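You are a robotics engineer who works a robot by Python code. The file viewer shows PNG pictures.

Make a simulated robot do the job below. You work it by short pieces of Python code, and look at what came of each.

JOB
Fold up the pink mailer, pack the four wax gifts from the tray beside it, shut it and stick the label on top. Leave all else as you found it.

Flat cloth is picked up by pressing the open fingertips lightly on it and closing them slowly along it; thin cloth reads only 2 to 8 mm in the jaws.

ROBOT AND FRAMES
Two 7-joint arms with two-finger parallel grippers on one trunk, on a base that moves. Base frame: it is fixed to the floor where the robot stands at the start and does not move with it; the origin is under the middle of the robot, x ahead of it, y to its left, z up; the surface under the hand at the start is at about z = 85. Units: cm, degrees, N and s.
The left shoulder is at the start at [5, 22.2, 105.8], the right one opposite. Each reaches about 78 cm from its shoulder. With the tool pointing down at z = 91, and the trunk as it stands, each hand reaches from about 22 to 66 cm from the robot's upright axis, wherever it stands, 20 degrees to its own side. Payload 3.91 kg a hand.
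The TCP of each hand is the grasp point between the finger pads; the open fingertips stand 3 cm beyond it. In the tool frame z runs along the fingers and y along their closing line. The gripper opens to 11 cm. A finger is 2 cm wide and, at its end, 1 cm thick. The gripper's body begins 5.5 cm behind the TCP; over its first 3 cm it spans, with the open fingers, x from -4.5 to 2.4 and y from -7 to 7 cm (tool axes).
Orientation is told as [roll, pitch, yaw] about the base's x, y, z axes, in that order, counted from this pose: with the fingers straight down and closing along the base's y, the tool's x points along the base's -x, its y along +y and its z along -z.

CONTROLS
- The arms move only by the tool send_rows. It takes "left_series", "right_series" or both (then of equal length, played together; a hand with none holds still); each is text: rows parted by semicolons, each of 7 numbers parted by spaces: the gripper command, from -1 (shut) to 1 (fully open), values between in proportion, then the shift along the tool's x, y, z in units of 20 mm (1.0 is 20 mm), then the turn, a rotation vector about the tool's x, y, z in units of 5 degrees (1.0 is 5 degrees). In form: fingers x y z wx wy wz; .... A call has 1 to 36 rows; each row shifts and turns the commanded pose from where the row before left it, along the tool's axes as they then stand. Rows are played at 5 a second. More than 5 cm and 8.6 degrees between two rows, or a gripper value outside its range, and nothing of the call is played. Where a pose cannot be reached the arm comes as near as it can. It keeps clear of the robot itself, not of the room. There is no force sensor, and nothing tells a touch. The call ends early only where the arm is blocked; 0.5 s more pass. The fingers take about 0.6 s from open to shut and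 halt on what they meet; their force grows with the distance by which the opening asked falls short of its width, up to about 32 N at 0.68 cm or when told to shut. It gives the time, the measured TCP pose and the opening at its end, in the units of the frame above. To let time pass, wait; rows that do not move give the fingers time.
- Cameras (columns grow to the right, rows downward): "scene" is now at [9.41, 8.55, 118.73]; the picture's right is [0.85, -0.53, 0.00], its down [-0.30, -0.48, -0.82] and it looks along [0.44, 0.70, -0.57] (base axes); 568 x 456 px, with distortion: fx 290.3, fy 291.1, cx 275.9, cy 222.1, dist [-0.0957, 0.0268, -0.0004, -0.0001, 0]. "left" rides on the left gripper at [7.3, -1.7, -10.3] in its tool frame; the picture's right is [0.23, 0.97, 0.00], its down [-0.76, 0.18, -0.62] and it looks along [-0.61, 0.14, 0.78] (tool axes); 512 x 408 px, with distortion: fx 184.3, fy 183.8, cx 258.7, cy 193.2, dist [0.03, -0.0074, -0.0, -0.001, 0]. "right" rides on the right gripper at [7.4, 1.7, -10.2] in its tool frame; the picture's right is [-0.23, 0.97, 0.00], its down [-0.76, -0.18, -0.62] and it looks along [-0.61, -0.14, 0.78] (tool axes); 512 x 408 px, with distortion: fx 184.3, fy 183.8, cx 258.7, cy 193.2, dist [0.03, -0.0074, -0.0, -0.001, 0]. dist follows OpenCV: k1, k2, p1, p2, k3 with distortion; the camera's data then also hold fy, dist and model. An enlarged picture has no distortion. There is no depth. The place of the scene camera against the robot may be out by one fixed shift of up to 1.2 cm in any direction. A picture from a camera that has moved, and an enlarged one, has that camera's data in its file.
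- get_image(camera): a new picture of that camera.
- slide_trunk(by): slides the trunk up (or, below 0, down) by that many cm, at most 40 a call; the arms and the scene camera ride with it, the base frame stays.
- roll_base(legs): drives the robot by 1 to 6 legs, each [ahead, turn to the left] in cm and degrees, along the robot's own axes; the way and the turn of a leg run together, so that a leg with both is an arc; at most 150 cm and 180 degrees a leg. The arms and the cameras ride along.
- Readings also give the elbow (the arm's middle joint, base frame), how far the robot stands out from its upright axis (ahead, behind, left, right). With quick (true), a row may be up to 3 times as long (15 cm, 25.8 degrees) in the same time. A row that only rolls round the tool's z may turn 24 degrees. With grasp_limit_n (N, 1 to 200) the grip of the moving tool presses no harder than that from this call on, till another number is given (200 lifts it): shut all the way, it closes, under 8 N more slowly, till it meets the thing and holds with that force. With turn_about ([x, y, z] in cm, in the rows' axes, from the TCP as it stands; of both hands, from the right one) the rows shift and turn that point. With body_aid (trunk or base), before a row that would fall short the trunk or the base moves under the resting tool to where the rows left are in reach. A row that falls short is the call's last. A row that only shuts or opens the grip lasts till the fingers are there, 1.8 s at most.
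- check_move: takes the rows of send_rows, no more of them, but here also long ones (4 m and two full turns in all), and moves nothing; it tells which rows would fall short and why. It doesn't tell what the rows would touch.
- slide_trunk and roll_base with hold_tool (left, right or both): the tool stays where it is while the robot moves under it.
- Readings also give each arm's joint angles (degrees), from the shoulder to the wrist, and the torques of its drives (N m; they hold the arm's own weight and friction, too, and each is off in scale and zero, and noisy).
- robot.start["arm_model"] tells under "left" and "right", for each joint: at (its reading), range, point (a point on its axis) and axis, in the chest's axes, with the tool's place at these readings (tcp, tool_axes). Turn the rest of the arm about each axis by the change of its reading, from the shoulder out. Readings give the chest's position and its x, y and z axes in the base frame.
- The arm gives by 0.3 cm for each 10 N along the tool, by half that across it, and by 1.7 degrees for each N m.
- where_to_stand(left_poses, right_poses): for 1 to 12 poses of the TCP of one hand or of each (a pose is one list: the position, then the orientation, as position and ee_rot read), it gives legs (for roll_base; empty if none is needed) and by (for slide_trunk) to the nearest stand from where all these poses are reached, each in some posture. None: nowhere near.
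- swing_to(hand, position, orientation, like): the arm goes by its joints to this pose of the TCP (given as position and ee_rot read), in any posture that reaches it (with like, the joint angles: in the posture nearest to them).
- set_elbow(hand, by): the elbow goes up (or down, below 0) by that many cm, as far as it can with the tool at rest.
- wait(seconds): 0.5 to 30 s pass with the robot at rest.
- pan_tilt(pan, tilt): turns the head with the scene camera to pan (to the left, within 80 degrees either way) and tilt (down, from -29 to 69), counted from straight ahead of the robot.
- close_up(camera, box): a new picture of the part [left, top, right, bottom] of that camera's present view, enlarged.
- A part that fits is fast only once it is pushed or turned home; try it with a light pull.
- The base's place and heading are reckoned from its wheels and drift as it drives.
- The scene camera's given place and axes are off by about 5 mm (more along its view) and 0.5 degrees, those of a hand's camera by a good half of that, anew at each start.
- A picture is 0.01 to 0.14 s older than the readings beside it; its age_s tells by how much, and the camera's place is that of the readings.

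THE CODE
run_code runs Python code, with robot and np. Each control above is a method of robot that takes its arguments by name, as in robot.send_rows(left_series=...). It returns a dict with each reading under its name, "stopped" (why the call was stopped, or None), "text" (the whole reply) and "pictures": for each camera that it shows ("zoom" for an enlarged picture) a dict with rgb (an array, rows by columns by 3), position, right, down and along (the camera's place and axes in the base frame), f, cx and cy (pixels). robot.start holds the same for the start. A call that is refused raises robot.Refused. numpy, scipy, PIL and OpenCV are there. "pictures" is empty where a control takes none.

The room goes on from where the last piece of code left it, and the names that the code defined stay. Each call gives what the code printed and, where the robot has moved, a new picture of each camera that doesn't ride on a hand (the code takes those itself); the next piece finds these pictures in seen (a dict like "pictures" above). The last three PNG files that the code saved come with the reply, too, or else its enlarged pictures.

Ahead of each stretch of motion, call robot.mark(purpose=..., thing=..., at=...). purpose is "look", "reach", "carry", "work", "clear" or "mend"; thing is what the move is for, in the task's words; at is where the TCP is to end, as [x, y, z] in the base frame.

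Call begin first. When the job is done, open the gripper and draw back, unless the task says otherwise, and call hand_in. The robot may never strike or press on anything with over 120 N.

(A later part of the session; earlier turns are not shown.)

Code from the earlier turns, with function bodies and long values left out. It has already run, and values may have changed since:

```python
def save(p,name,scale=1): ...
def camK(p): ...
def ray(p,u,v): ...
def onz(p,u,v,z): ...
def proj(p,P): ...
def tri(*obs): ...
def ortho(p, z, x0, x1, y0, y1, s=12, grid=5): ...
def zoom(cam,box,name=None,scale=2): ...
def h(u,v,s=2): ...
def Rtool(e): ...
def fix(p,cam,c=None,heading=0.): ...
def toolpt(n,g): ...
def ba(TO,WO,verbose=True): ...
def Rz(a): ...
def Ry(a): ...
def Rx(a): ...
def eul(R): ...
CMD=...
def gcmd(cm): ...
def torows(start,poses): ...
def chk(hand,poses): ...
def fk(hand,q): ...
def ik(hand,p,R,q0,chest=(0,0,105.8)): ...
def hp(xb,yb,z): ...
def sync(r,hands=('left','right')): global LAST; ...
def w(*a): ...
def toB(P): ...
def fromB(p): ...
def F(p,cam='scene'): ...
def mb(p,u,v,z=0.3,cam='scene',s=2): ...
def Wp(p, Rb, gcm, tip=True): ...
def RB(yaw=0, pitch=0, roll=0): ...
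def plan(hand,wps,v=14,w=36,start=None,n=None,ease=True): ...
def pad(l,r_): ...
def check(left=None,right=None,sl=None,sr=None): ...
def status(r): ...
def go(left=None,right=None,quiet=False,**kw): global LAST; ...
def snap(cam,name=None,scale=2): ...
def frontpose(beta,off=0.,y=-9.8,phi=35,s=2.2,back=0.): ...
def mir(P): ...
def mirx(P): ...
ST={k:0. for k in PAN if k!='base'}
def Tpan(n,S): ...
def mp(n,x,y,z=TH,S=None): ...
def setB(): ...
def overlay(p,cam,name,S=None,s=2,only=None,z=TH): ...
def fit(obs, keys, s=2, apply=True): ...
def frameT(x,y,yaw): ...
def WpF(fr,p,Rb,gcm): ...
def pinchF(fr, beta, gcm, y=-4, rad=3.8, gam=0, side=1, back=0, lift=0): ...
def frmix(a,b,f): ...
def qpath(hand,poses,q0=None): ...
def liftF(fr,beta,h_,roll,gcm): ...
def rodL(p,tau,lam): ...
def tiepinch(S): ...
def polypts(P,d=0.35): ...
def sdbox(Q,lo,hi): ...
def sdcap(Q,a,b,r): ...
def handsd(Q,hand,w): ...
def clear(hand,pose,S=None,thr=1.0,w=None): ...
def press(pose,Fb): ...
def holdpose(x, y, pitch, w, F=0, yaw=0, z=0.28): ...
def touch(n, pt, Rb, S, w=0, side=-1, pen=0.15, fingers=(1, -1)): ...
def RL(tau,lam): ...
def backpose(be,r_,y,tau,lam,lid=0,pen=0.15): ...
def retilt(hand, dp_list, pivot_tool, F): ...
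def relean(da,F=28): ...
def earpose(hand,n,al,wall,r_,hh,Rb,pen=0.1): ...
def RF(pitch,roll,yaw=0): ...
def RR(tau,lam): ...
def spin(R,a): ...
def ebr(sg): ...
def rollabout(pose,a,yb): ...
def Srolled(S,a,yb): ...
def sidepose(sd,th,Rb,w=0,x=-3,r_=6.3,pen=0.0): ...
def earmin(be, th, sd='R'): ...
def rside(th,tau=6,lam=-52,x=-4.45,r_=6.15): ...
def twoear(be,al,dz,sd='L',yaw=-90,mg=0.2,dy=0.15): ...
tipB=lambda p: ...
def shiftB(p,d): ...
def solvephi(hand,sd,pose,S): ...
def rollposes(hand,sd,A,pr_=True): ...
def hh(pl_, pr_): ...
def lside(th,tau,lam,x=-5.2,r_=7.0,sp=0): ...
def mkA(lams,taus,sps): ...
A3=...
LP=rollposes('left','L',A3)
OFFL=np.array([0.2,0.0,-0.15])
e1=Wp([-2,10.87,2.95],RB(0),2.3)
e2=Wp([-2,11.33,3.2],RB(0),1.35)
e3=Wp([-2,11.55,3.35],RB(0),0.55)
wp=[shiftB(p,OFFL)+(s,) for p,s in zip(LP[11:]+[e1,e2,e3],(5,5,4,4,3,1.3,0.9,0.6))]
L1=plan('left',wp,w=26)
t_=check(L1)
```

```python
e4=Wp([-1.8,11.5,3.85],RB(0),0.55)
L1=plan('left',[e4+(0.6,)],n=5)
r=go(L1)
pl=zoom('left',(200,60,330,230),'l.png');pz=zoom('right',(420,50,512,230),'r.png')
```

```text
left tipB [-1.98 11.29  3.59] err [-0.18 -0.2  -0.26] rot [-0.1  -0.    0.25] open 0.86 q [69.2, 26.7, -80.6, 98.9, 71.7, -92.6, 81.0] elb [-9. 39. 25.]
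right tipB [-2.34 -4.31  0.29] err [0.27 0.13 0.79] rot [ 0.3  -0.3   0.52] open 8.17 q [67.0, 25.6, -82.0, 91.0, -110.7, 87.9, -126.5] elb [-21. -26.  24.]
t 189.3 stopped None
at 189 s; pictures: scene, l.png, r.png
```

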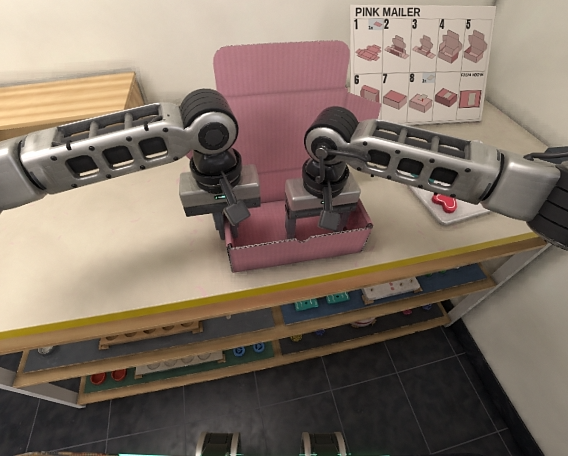

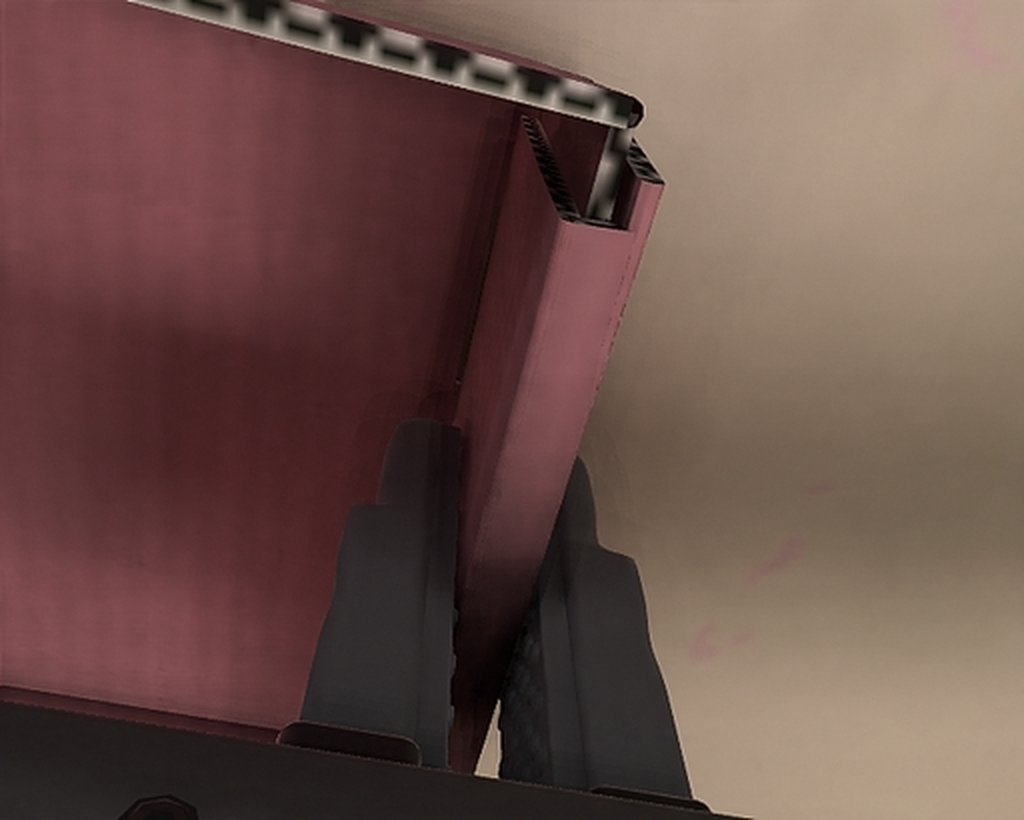

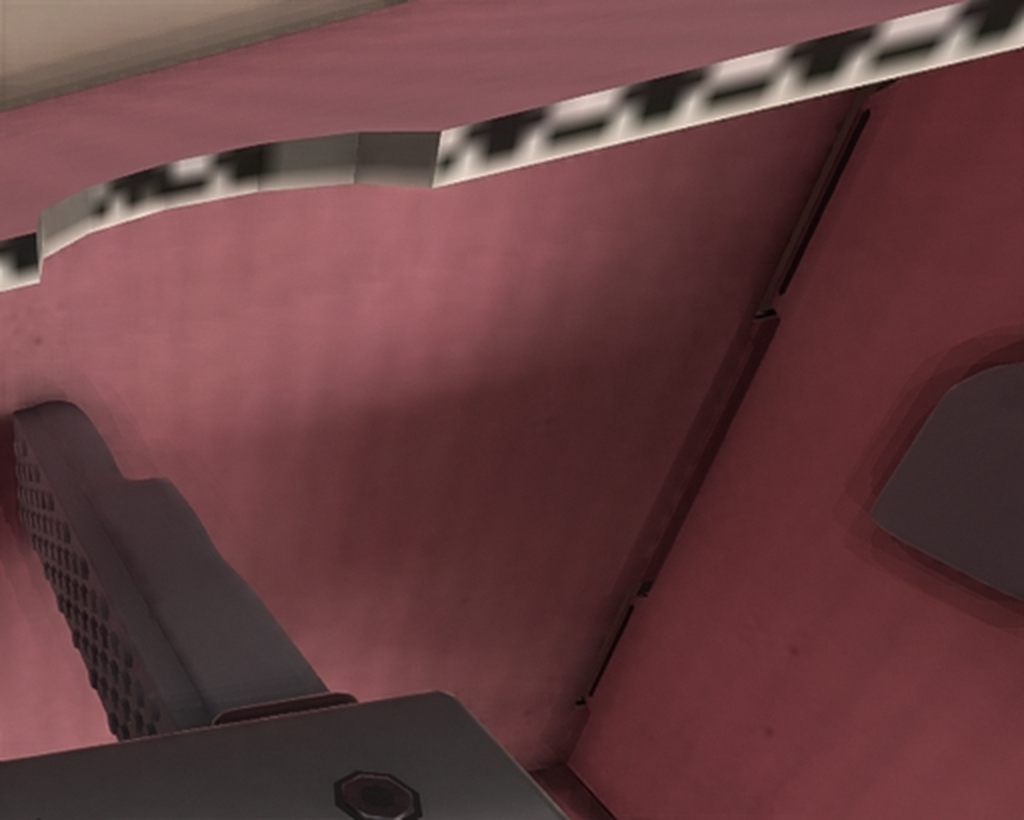

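```python
e5=Wp([-1.8,11.45,2.2],RB(0),0.55)
L1=plan('left',[e5+(1.2,)],n=7)
r=go(L1)
pl=zoom('left',(200,60,330,230),'l.png');pz=zoom('right',(420,50,512,230),'r.png')
```

```text
left tipB [-2.02 11.42  3.56] err [-0.24 -0.04  1.36] rot [ 0.2  -0.4   0.05] open 0.9 q [68.8, 26.3, -80.6, 98.2, 71.1, -92.5, 80.6] elb [-8. 39. 25.]
right tipB [-2.34 -4.31  0.27] err [0.26 0.14 0.77] rot [ 0.   -0.5   0.52] open 8.17 q [66.9, 25.5, -82.1, 90.8, -111.0, 87.7, -126.6] elb [-21. -26.  24.]
t 191.3 stopped None
at 191 s; pictures: scene, l.png, r.png
```

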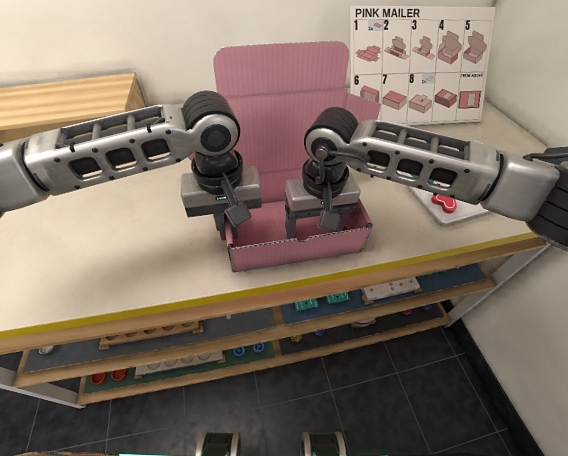

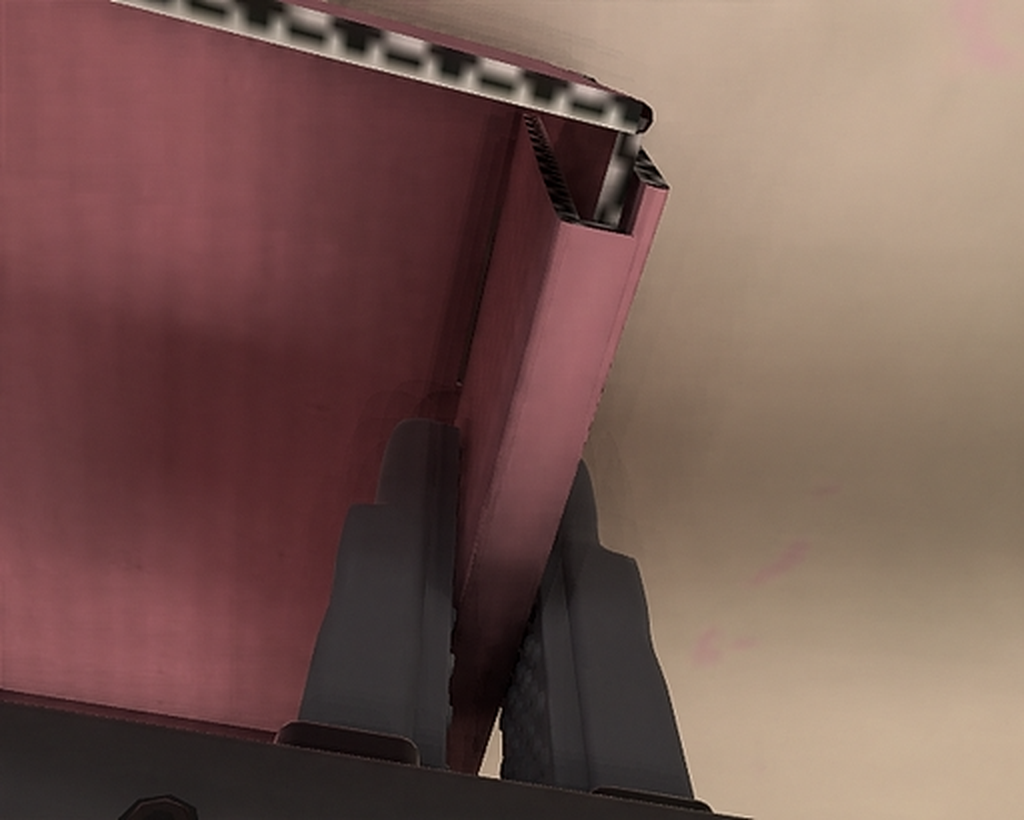

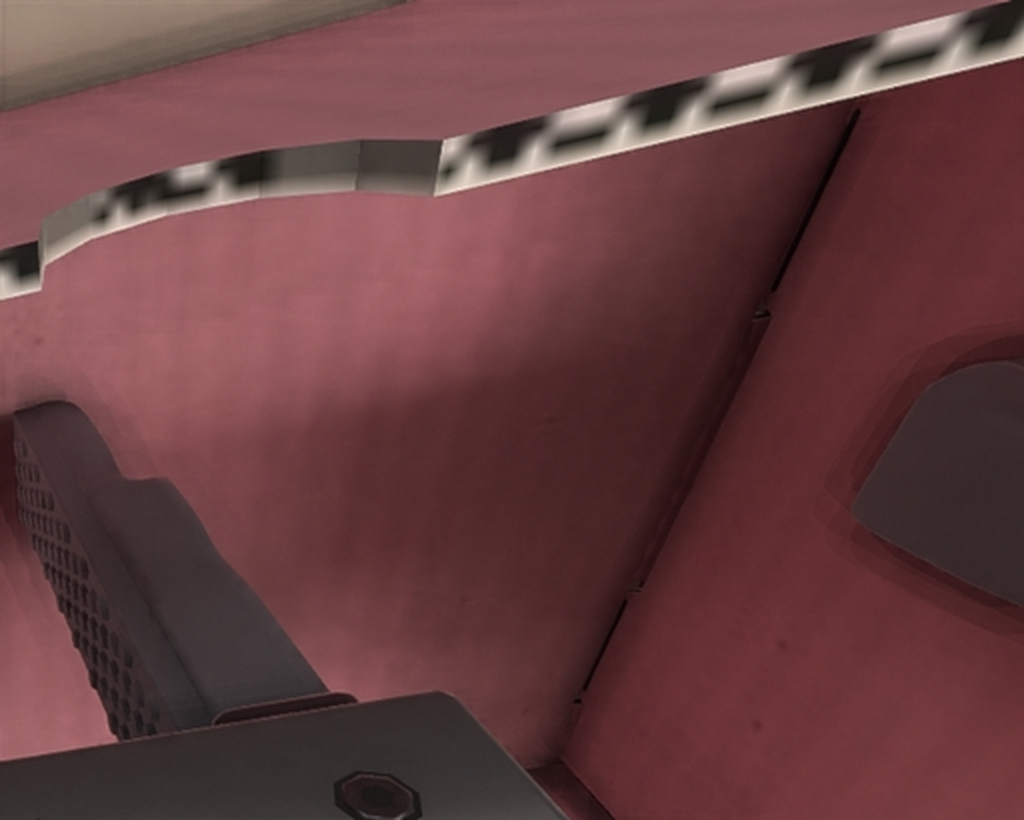

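```python
pz=zoom('right',(430,85,510,150),'r.png');pz3=zoom('right',(140,135,220,200),'z.png');pz4=zoom('right',(420,150,490,230),'l.png')
```

```text
at 191 s; pictures: r.png, z.png, l.png
```

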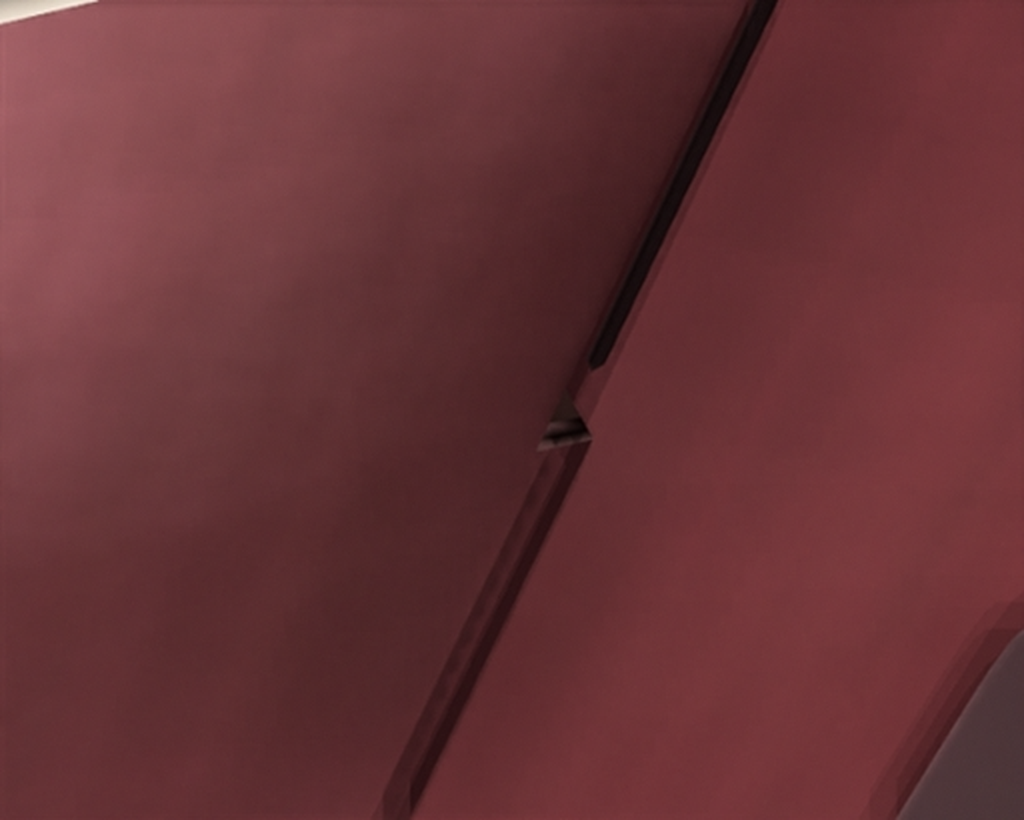

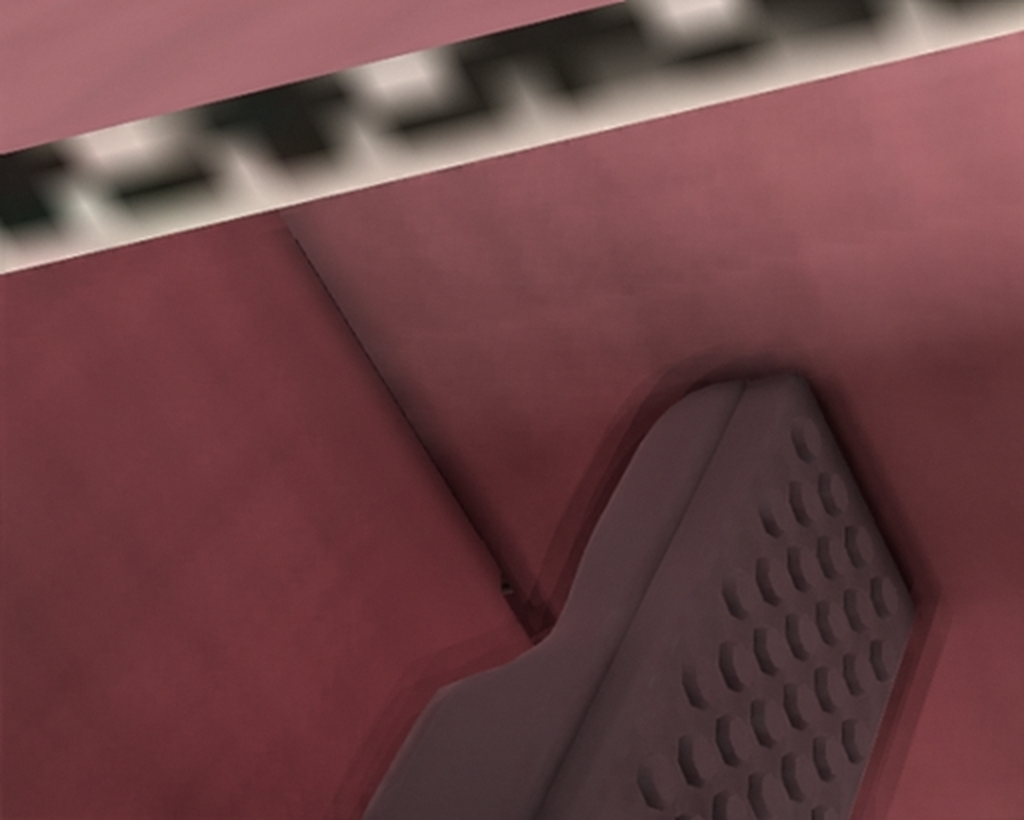

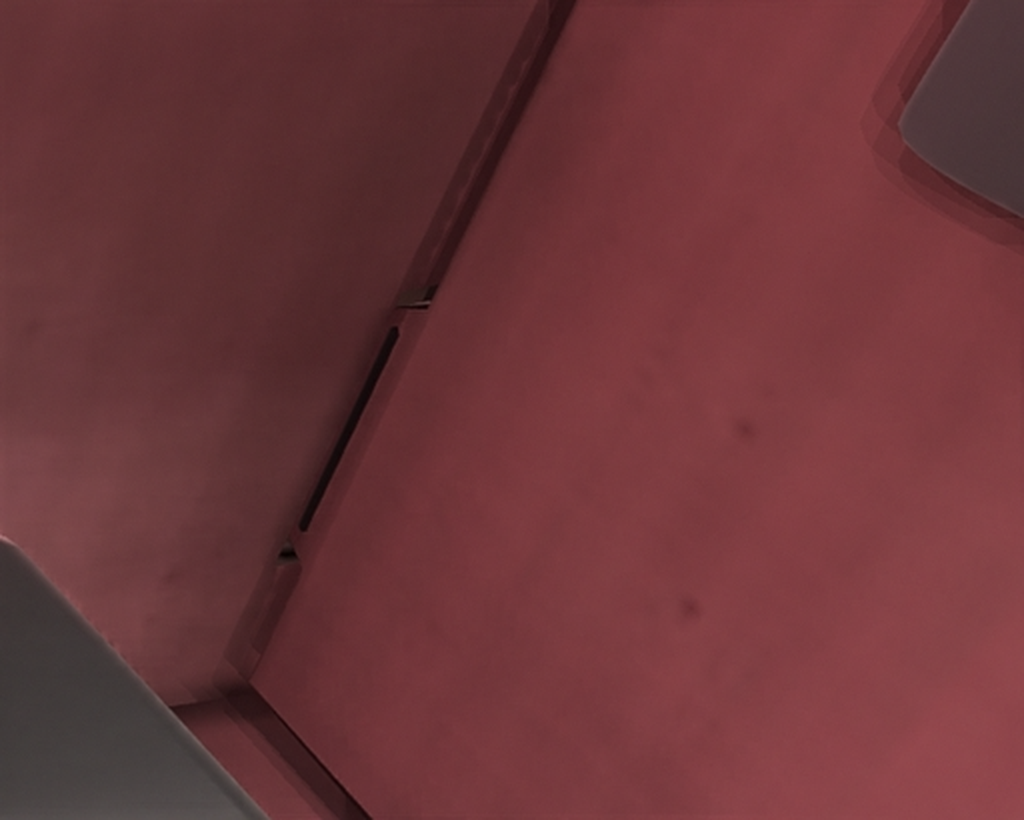

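```python
e6=Wp([-1.8,11.5,1.7],RB(0,0,0.5),0.55)
L1=[tuple(CMD['left'])]*2+plan('left',[e6+(0.6,)],n=5)
r=go(L1,grasp_limit_n=10)
pl=zoom('left',(200,60,330,230),'l.png');pz=zoom('right',(430,85,510,150),'r.png');pz4=zoom('right',(420,150,490,230),'z.png')
```

```text
left tipB [-1.77 11.42  2.72] err [-0.   -0.05  1.02] rot [-0.6  -0.6  -0.05] open 0.97 q [68.1, 26.4, -81.0, 98.0, 70.0, -91.5, 80.3] elb [-9. 40. 25.]
right tipB [-2.34 -4.32  0.27] err [0.27 0.14 0.77] rot [ 0.   -0.4   0.52] open 8.17 q [67.0, 25.5, -82.1, 90.9, -110.9, 87.8, -126.6] elb [-21. -26.  24.]
t 192.9 stopped None
at 193 s; pictures: scene, l.png, r.png, z.png
```

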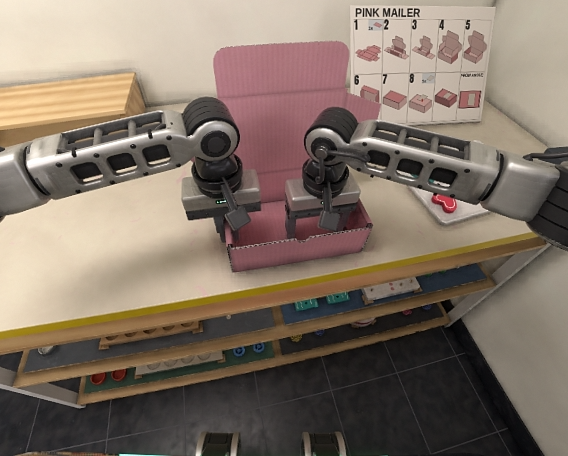

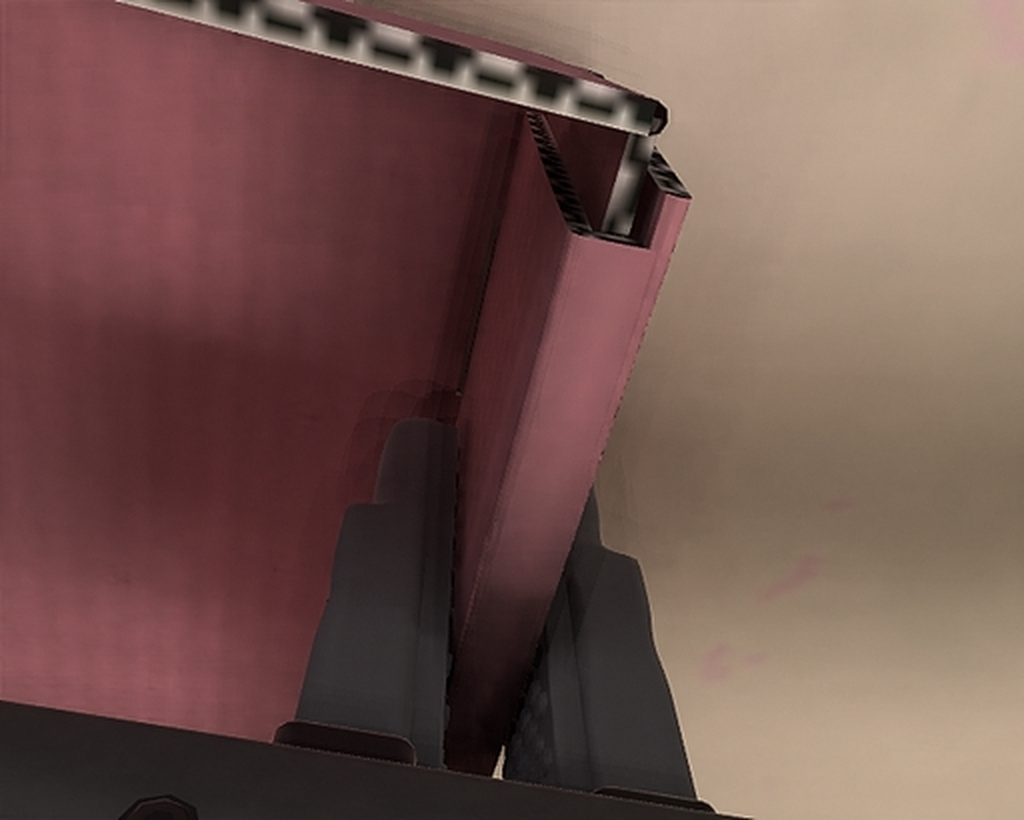

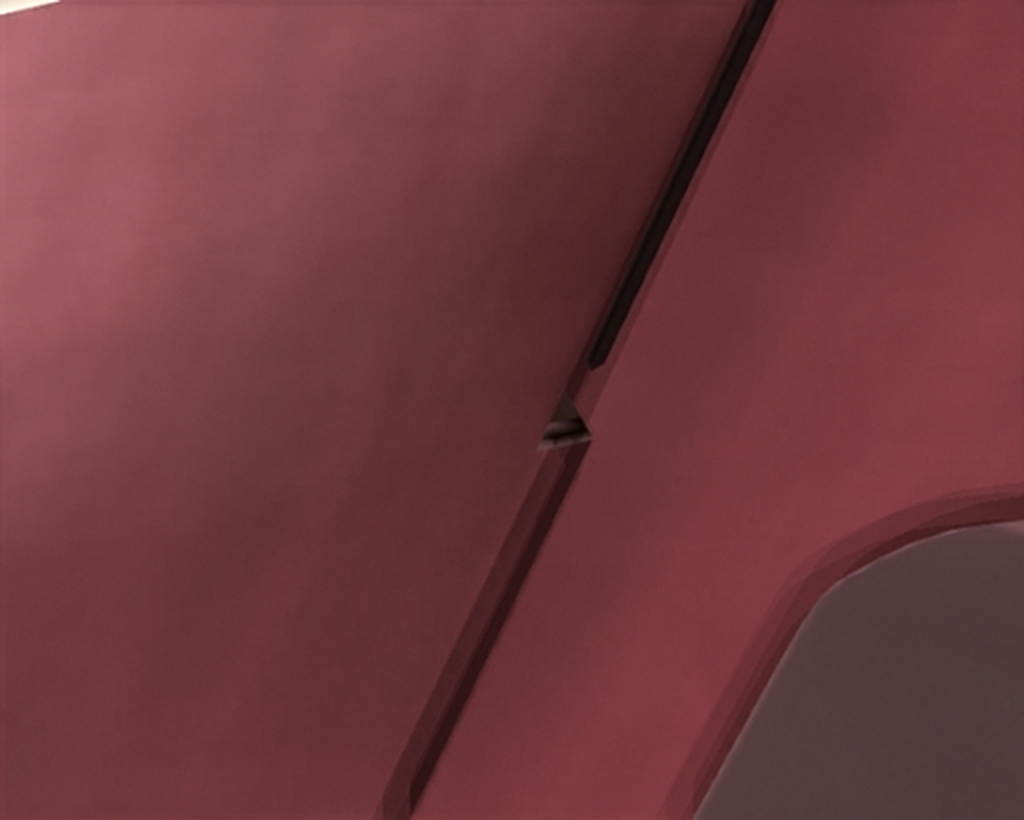

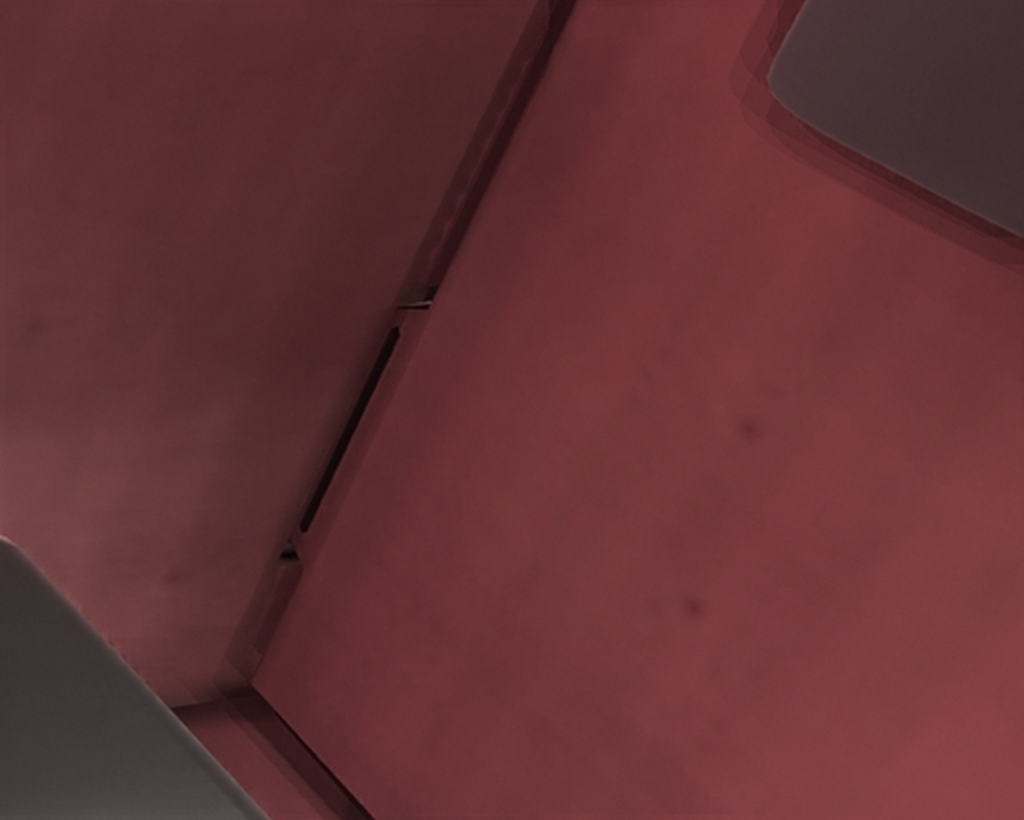

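```python
e7=Wp([-1.8,11.5,2.95],RB(0,0,1),0.3);e8=Wp([-1.8,11.6,3.0],RB(0,0,2.5),0)
L1=plan('left',[e7+(2,),e8+(0.3,)],n=6)
r=go(L1,grasp_limit_n=200)
pl=zoom('left',(200,60,330,230),'l.png');pz=zoom('right',(430,85,510,150),'r.png');pz4=zoom('right',(420,150,490,230),'z.png')
```

```text
left tipB [-1.9  11.35  2.97] err [-0.13 -0.2  -0.03] rot [-1.   -0.6   0.15] open 0.89 q [68.8, 25.5, -81.3, 97.6, 70.3, -93.2, 81.1] elb [-9. 39. 25.]
right tipB [-2.5  -4.13  0.41] err [0.12 0.28 0.91] rot [ 0.8  -0.2   0.52] open 8.17 q [66.9, 25.9, -81.7, 91.2, -110.3, 87.5, -126.9] elb [-21. -26.  24.]
t 194.3 stopped None
at 194 s; pictures: scene, l.png, r.png, z.png
```

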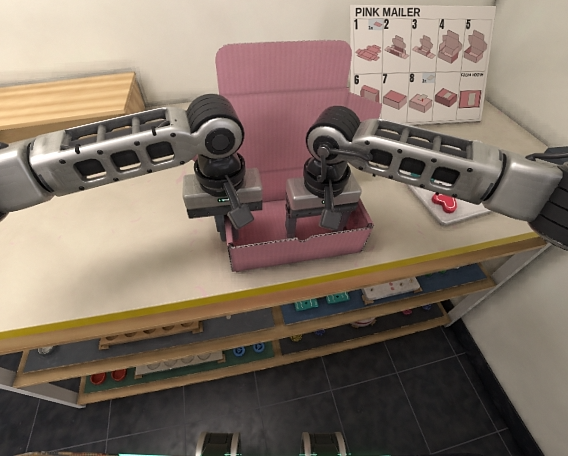

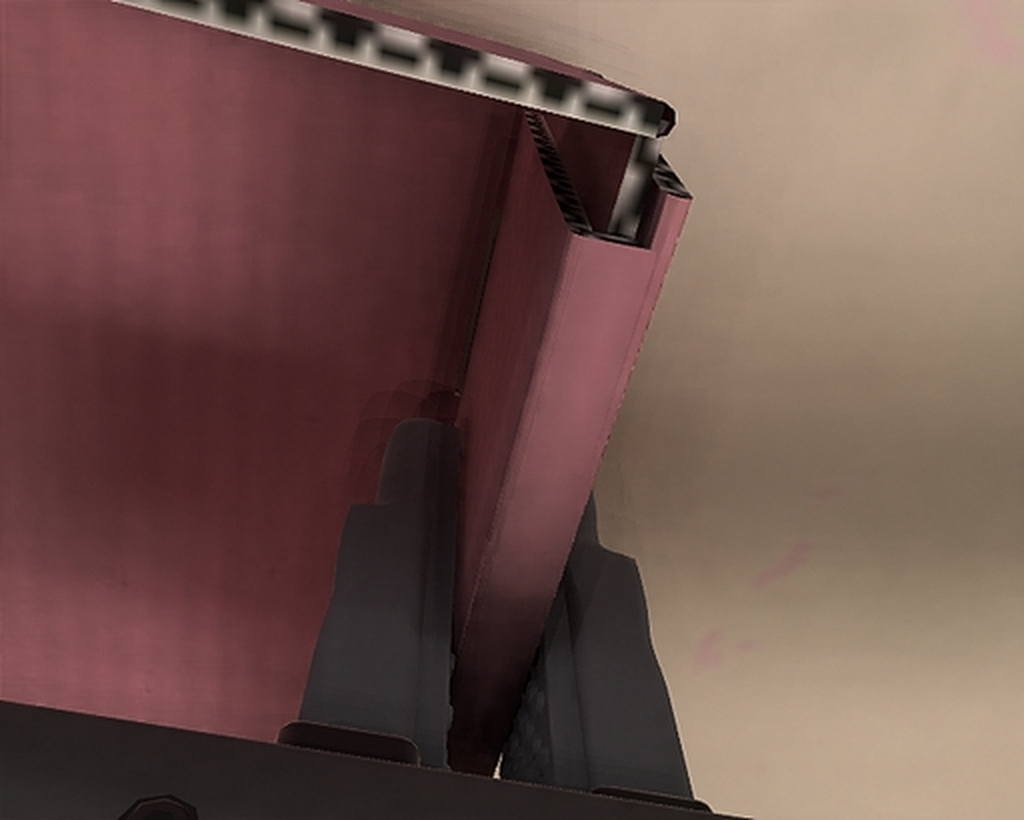

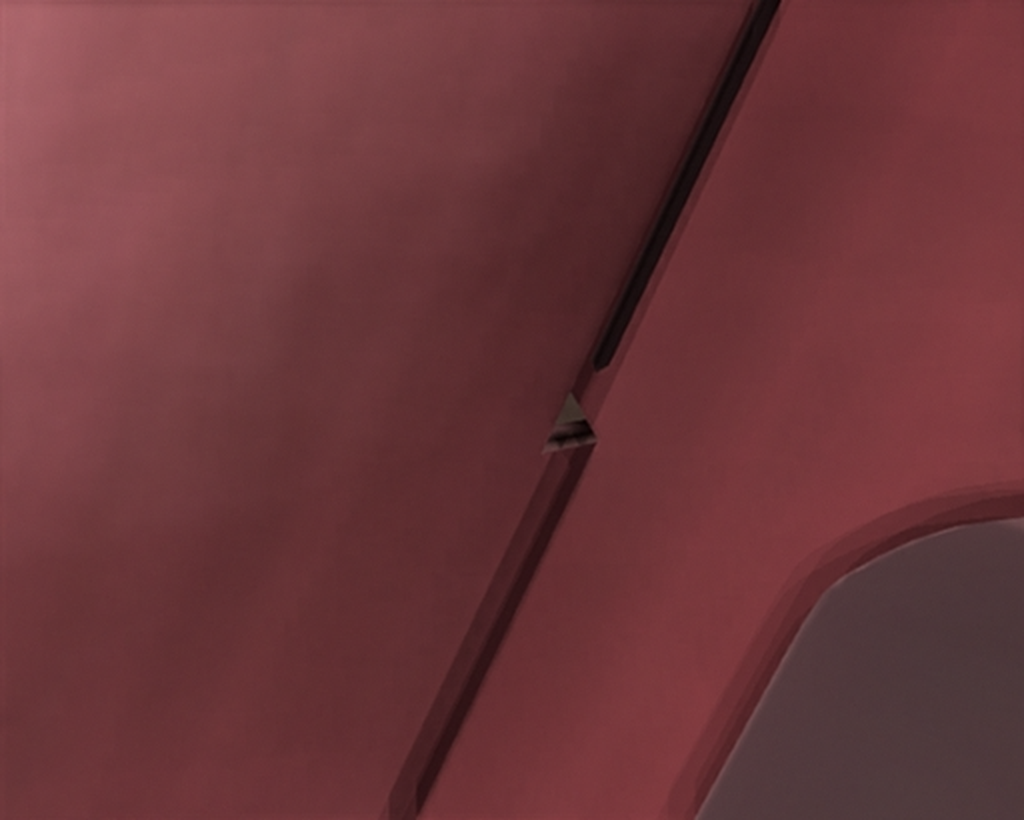

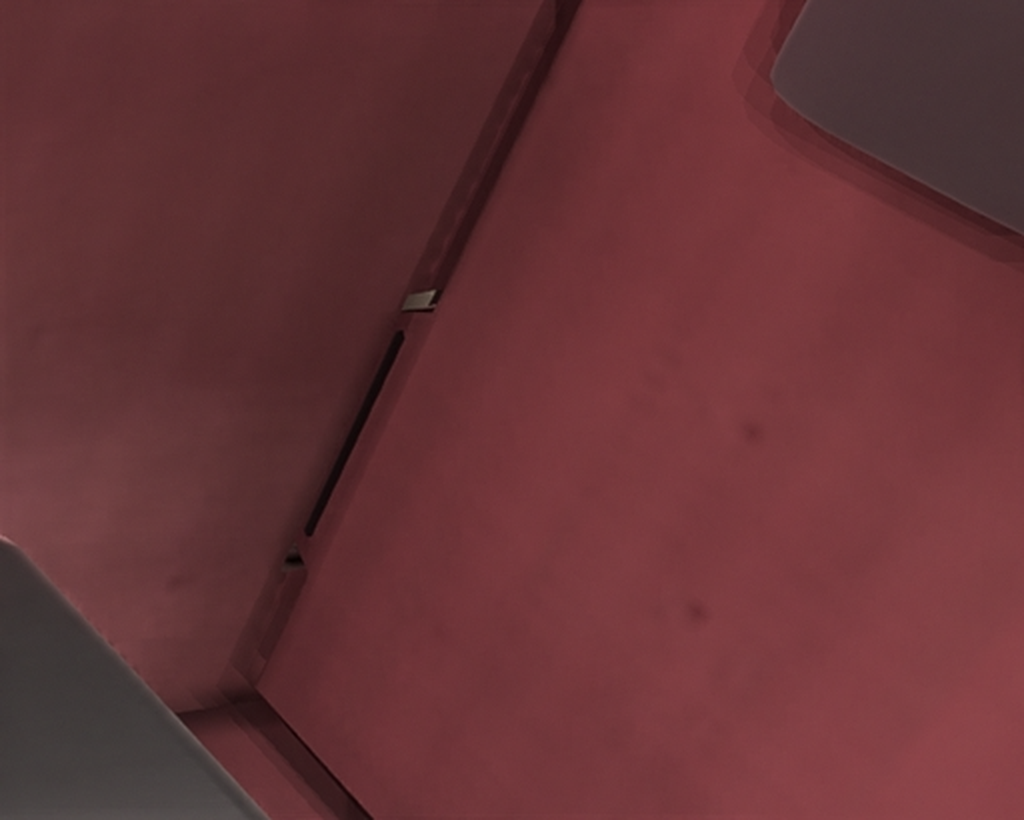

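```python
pl=zoom('left',(235,95,285,150),'l.png');ps2=zoom('scene',(215,225,260,270),'s.png');ps3=zoom('scene',(345,205,390,250),'z.png')
```

```text
at 194 s; pictures: l.png, s.png, z.png
```

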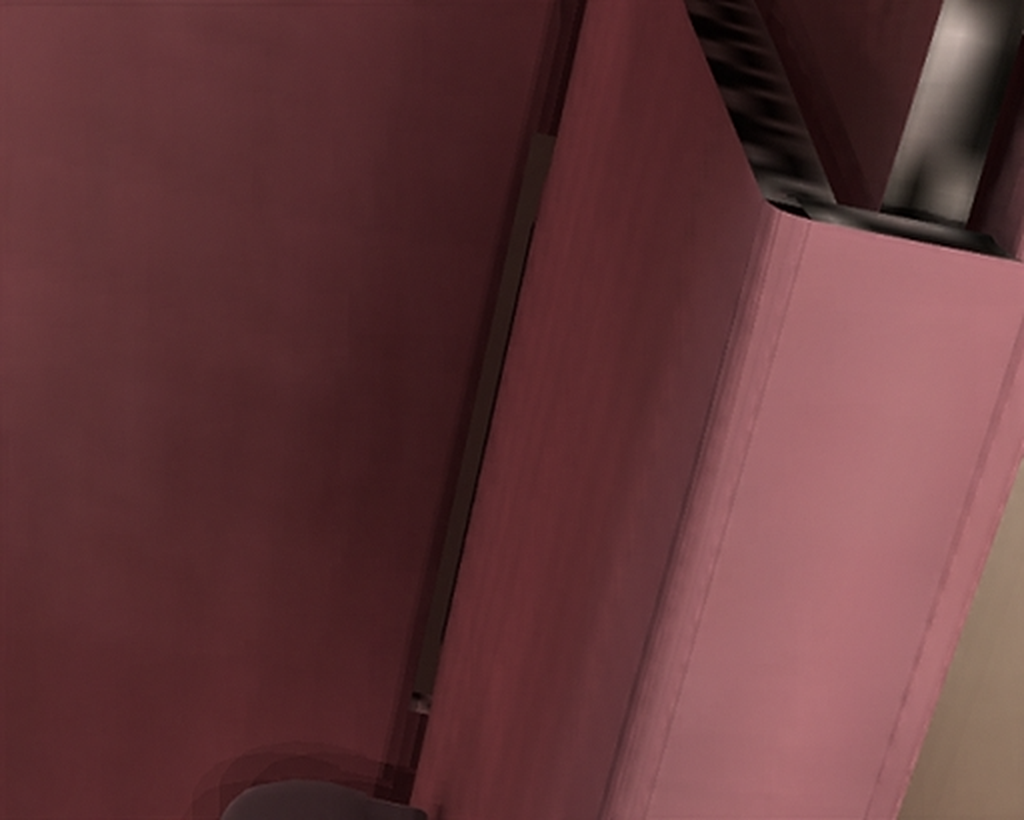

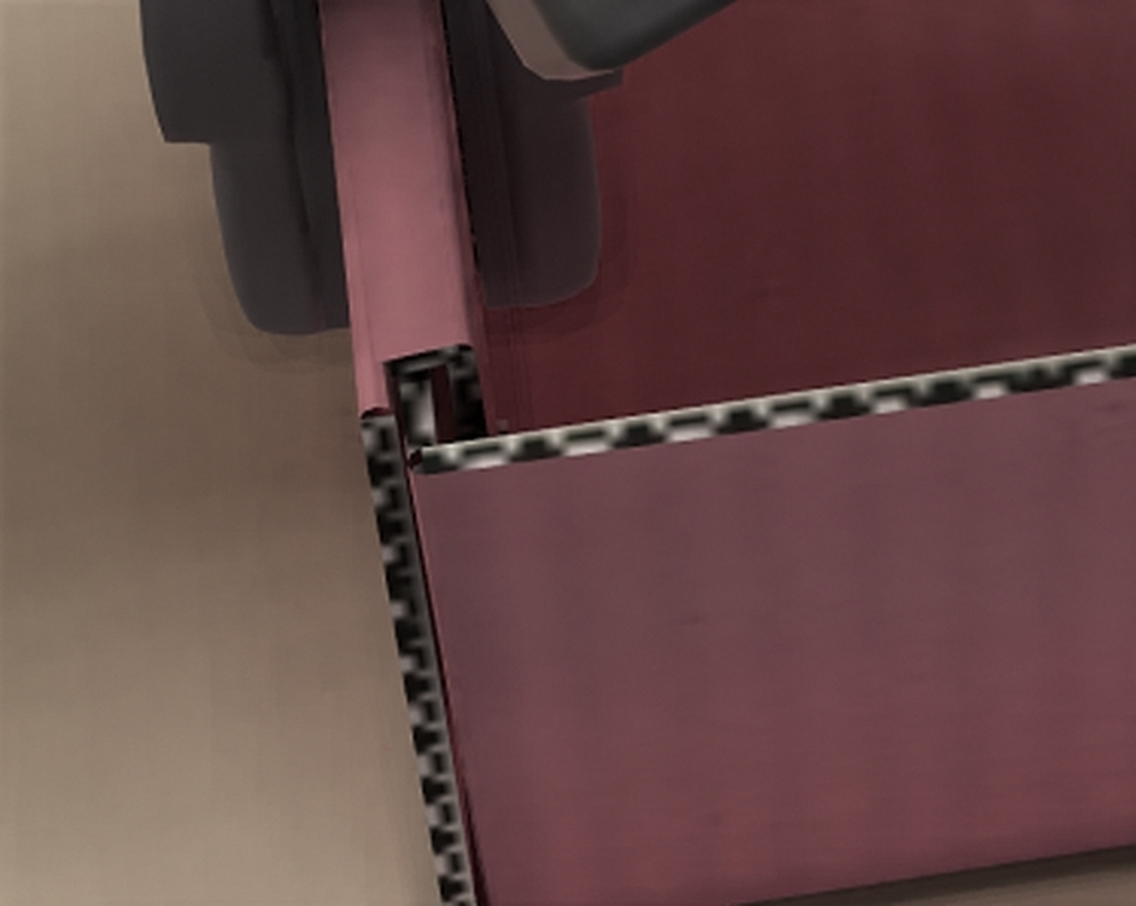

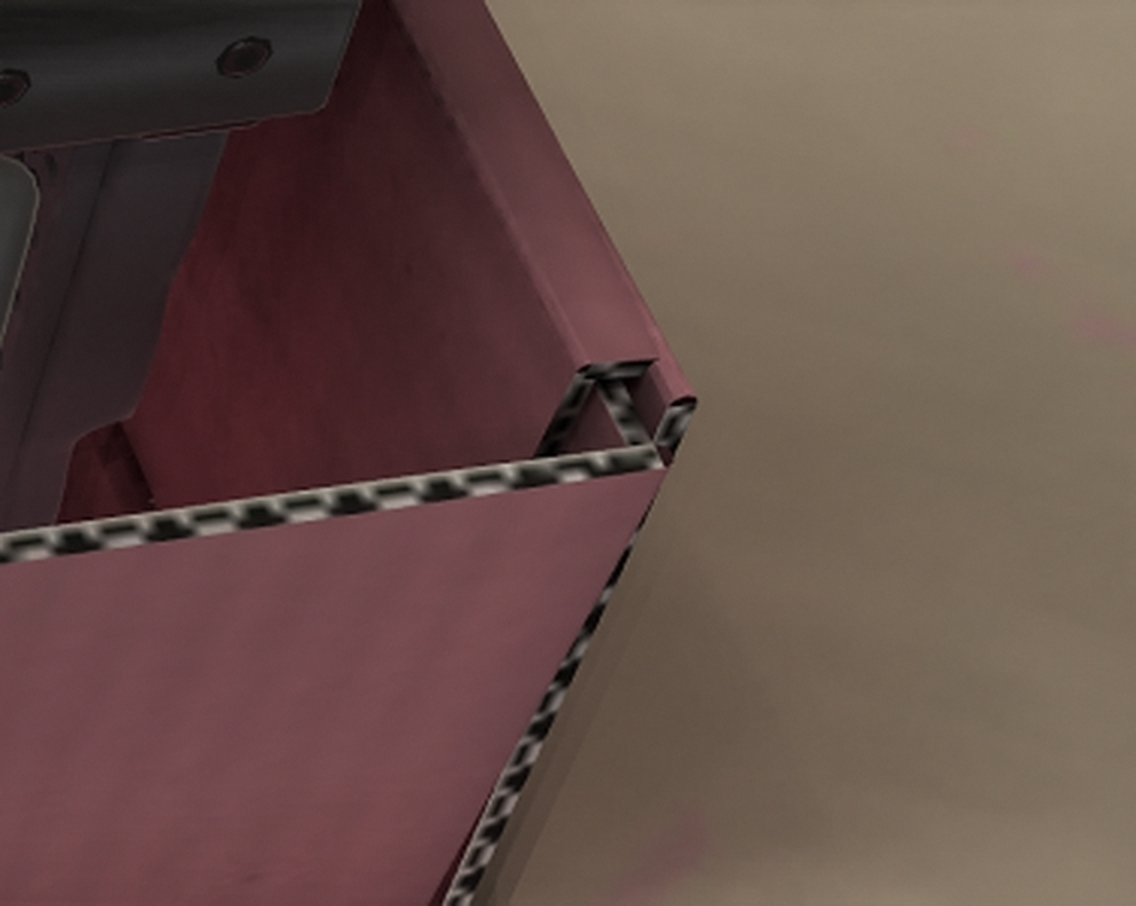

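```python
e9=Wp([-1.8,11.45,2.6],RB(0,0,0.3),0.4);e10=Wp([-1.8,11.2,2.7],RB(0),2.2)
L1=plan('left',[e9+(0.8,),e10+(0.8,)],n=6)
robot.mark(purpose='work',thing='mailer: check that the left wall holds in its slots',at=list(map(float,e10[0])))
r=go(L1)
pl=zoom('left',(225,85,300,160),'l.png');pz=zoom('right',(430,85,510,150),'r.png');pz4=zoom('right',(420,150,490,230),'z.png')
```

```text
left tipB [-1.97 11.11  2.83] err [-0.18 -0.07  0.13] rot [-0.3  -0.1  -0.35] open 2.26 q [68.1, 26.0, -80.6, 97.8, 70.4, -91.8, 80.2] elb [-9. 39. 25.]
right tipB [-2.38 -4.19  0.25] err [0.24 0.27 0.75] rot [-0.1  -0.2   0.62] open 8.17 q [67.0, 25.5, -82.1, 90.9, -110.8, 87.9, -126.5] elb [-21. -26.  24.]
t 196.7 stopped None
at 197 s; pictures: scene, l.png, r.png, z.png
```

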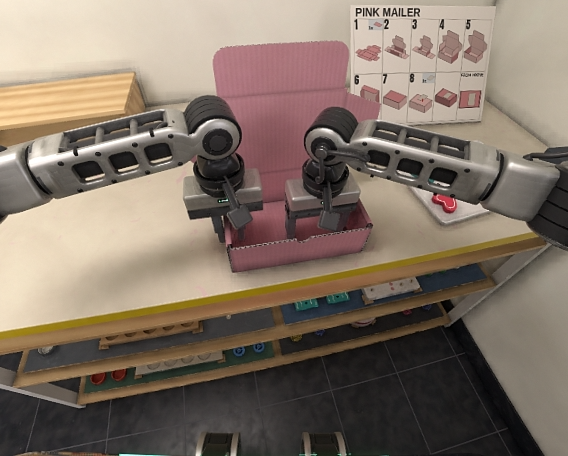

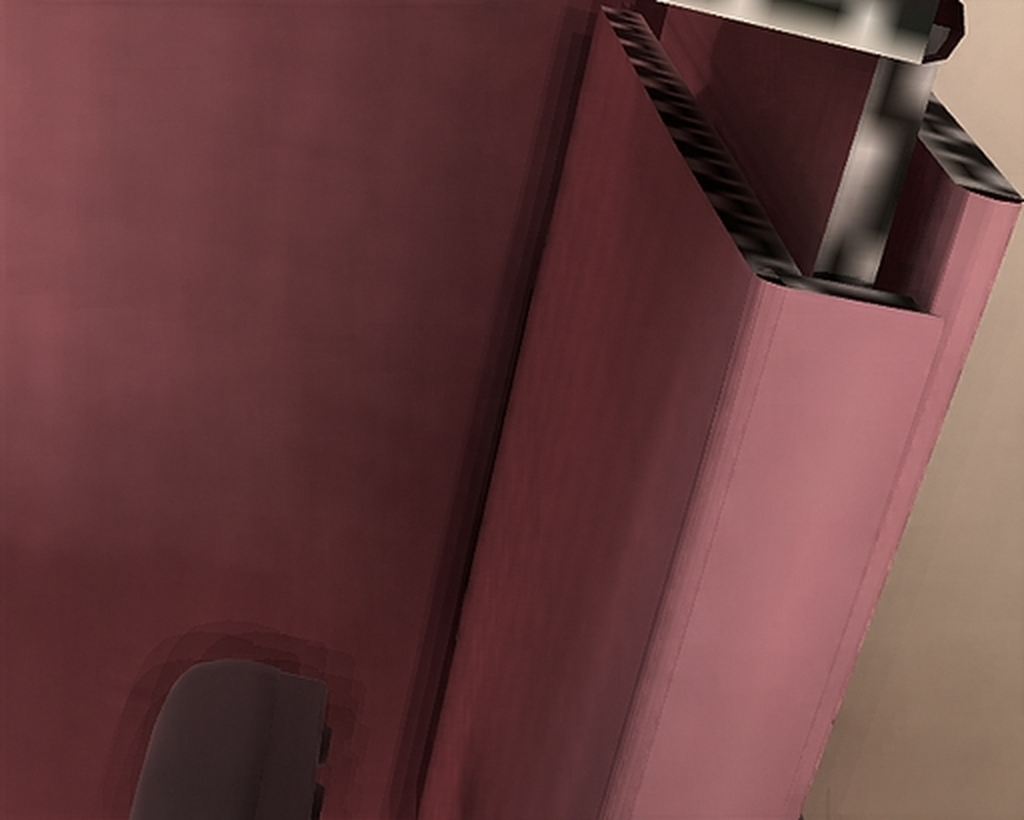

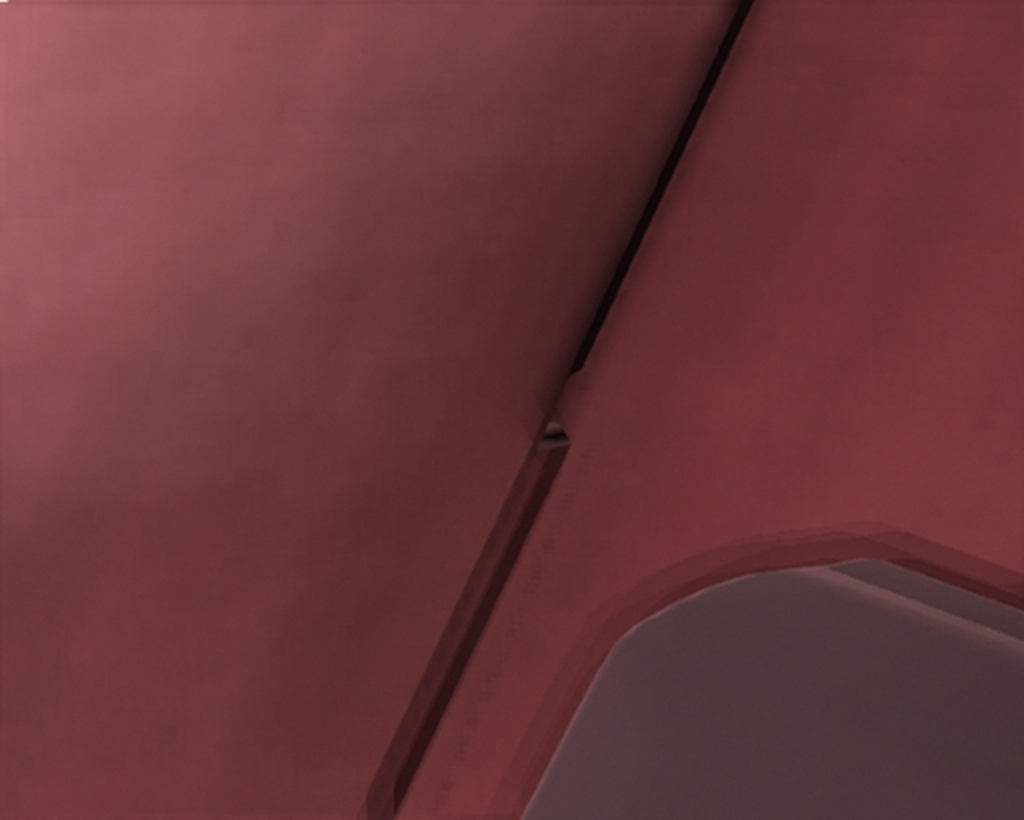

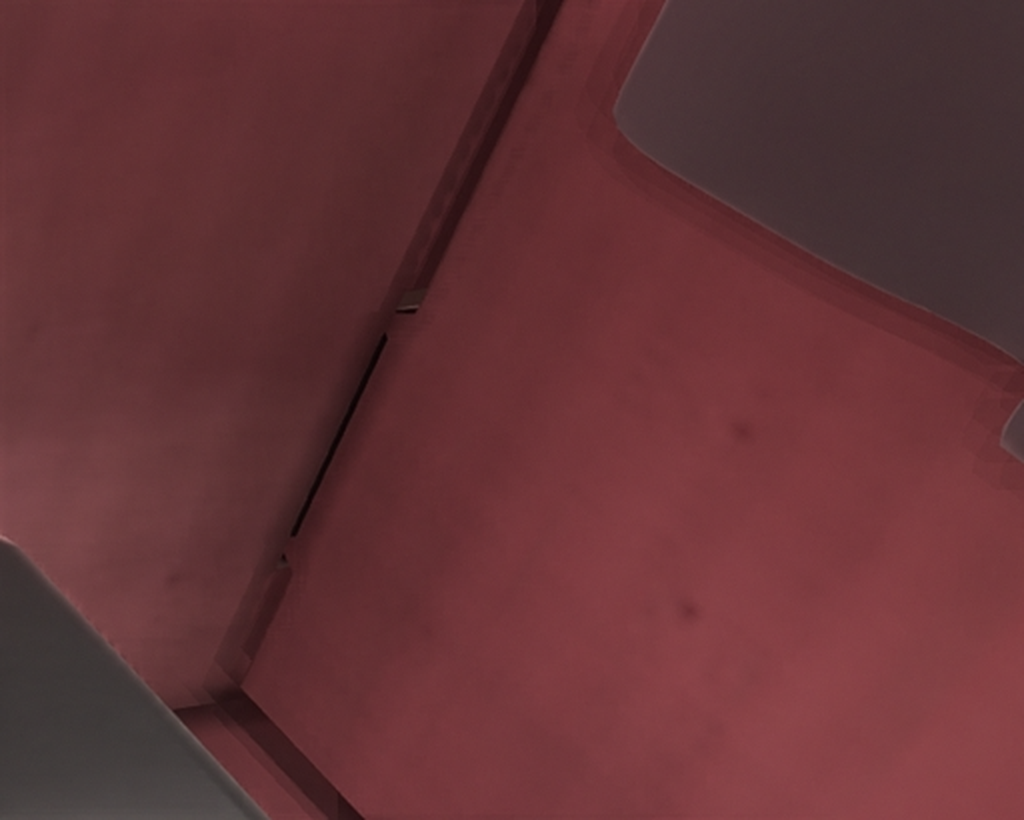

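```python
ST.update(oL=89.5,sL=86,iL=93,eFL=90,eBL=90)
l1=Wp([-1.6,11.3,8.9],RB(0,0,2),2.2);l2=Wp([0,11.15,9.3],RB(0,0,10),0)
r1=Wp([-2.4,-4.6,3.5],RB(0),6);r2=Wp([-1.5,-6.8,9.6],RB(0,0,-4),2.0);r3=Wp([0,-11.3,9.3],RB(0,0,-10),0)
L1=plan('left',[l1+(8,),l2+(3,)],w=20);R1=plan('right',[r1+(9,),r2+(10,),r3+(7,)],w=20)
for hd,P_ in(('left',L1),('right',R1)):
    for i,p in enumerate(P_):
        c=clear(hd,p,ST,thr=0.35)
        if c:print(hd,i,tipB(p),round((p[2]+1)*5.5,1),c)
l_,r_,n=pad(L1,R1);print([hh(a,b) for a,b in zip(l_,r_)])
t_=check(L1,R1);print(t_)
if 'every row' in t_:
    robot.mark(purpose='reach',thing='mailer: tops of both side walls',at=list(map(float,l2[0])))
    r=go(L1,R1)
    ps=snap('scene');pl=snap('left');pr=snap('right')
    overlay(ps,'scene','s.png');save(pl,'l.png',2);save(pr,'r.png',2)
```

```text
left 0 [-1.79 11.22  3.86] 2.2 {'oL:f+': 0.25, 'sL:f+': 0.25}
left 1 [-1.76 11.25  5.97] 2.2 {'oL:f+': 0.28, 'sL:f+': 0.28}
left 2 [-1.71 11.28  7.64] 2.2 {'oL:f+': 0.32, 'sL:f+': 0.32}
right 0 [-2.61 -4.47  0.35] 7.7 {'base:f+': 0.08, 'base:f-': 0.08, 'tbl:tip': 0.35}
[3.9, 3.9, 3.9, 4.0, 4.0, 4.0, 3.9, 4.4, 5.4, 6.0]
10 rows (step 1): every row is in reach
left tipB [-0.23 11.21  9.39] err [-0.22  0.08  0.1 ] rot [-0.3   0.1  -0.25] open 0.0 q [80.2, 19.2, -83.4, 90.5, 79.2, -103.0, 80.6] elb [-7. 35. 30.]
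right tipB [  0.08 -11.35   9.27] err [ 0.07 -0.05 -0.03] rot [ 0.   -0.1   0.15] open 0.02 q [78.1, 28.4, -79.7, 89.4, -107.2, 101.8, -132.0] elb [-20. -28.  29.]
t 199.7 stopped None
at 200 s; pictures: scene, s.png, l.png, r.png
```

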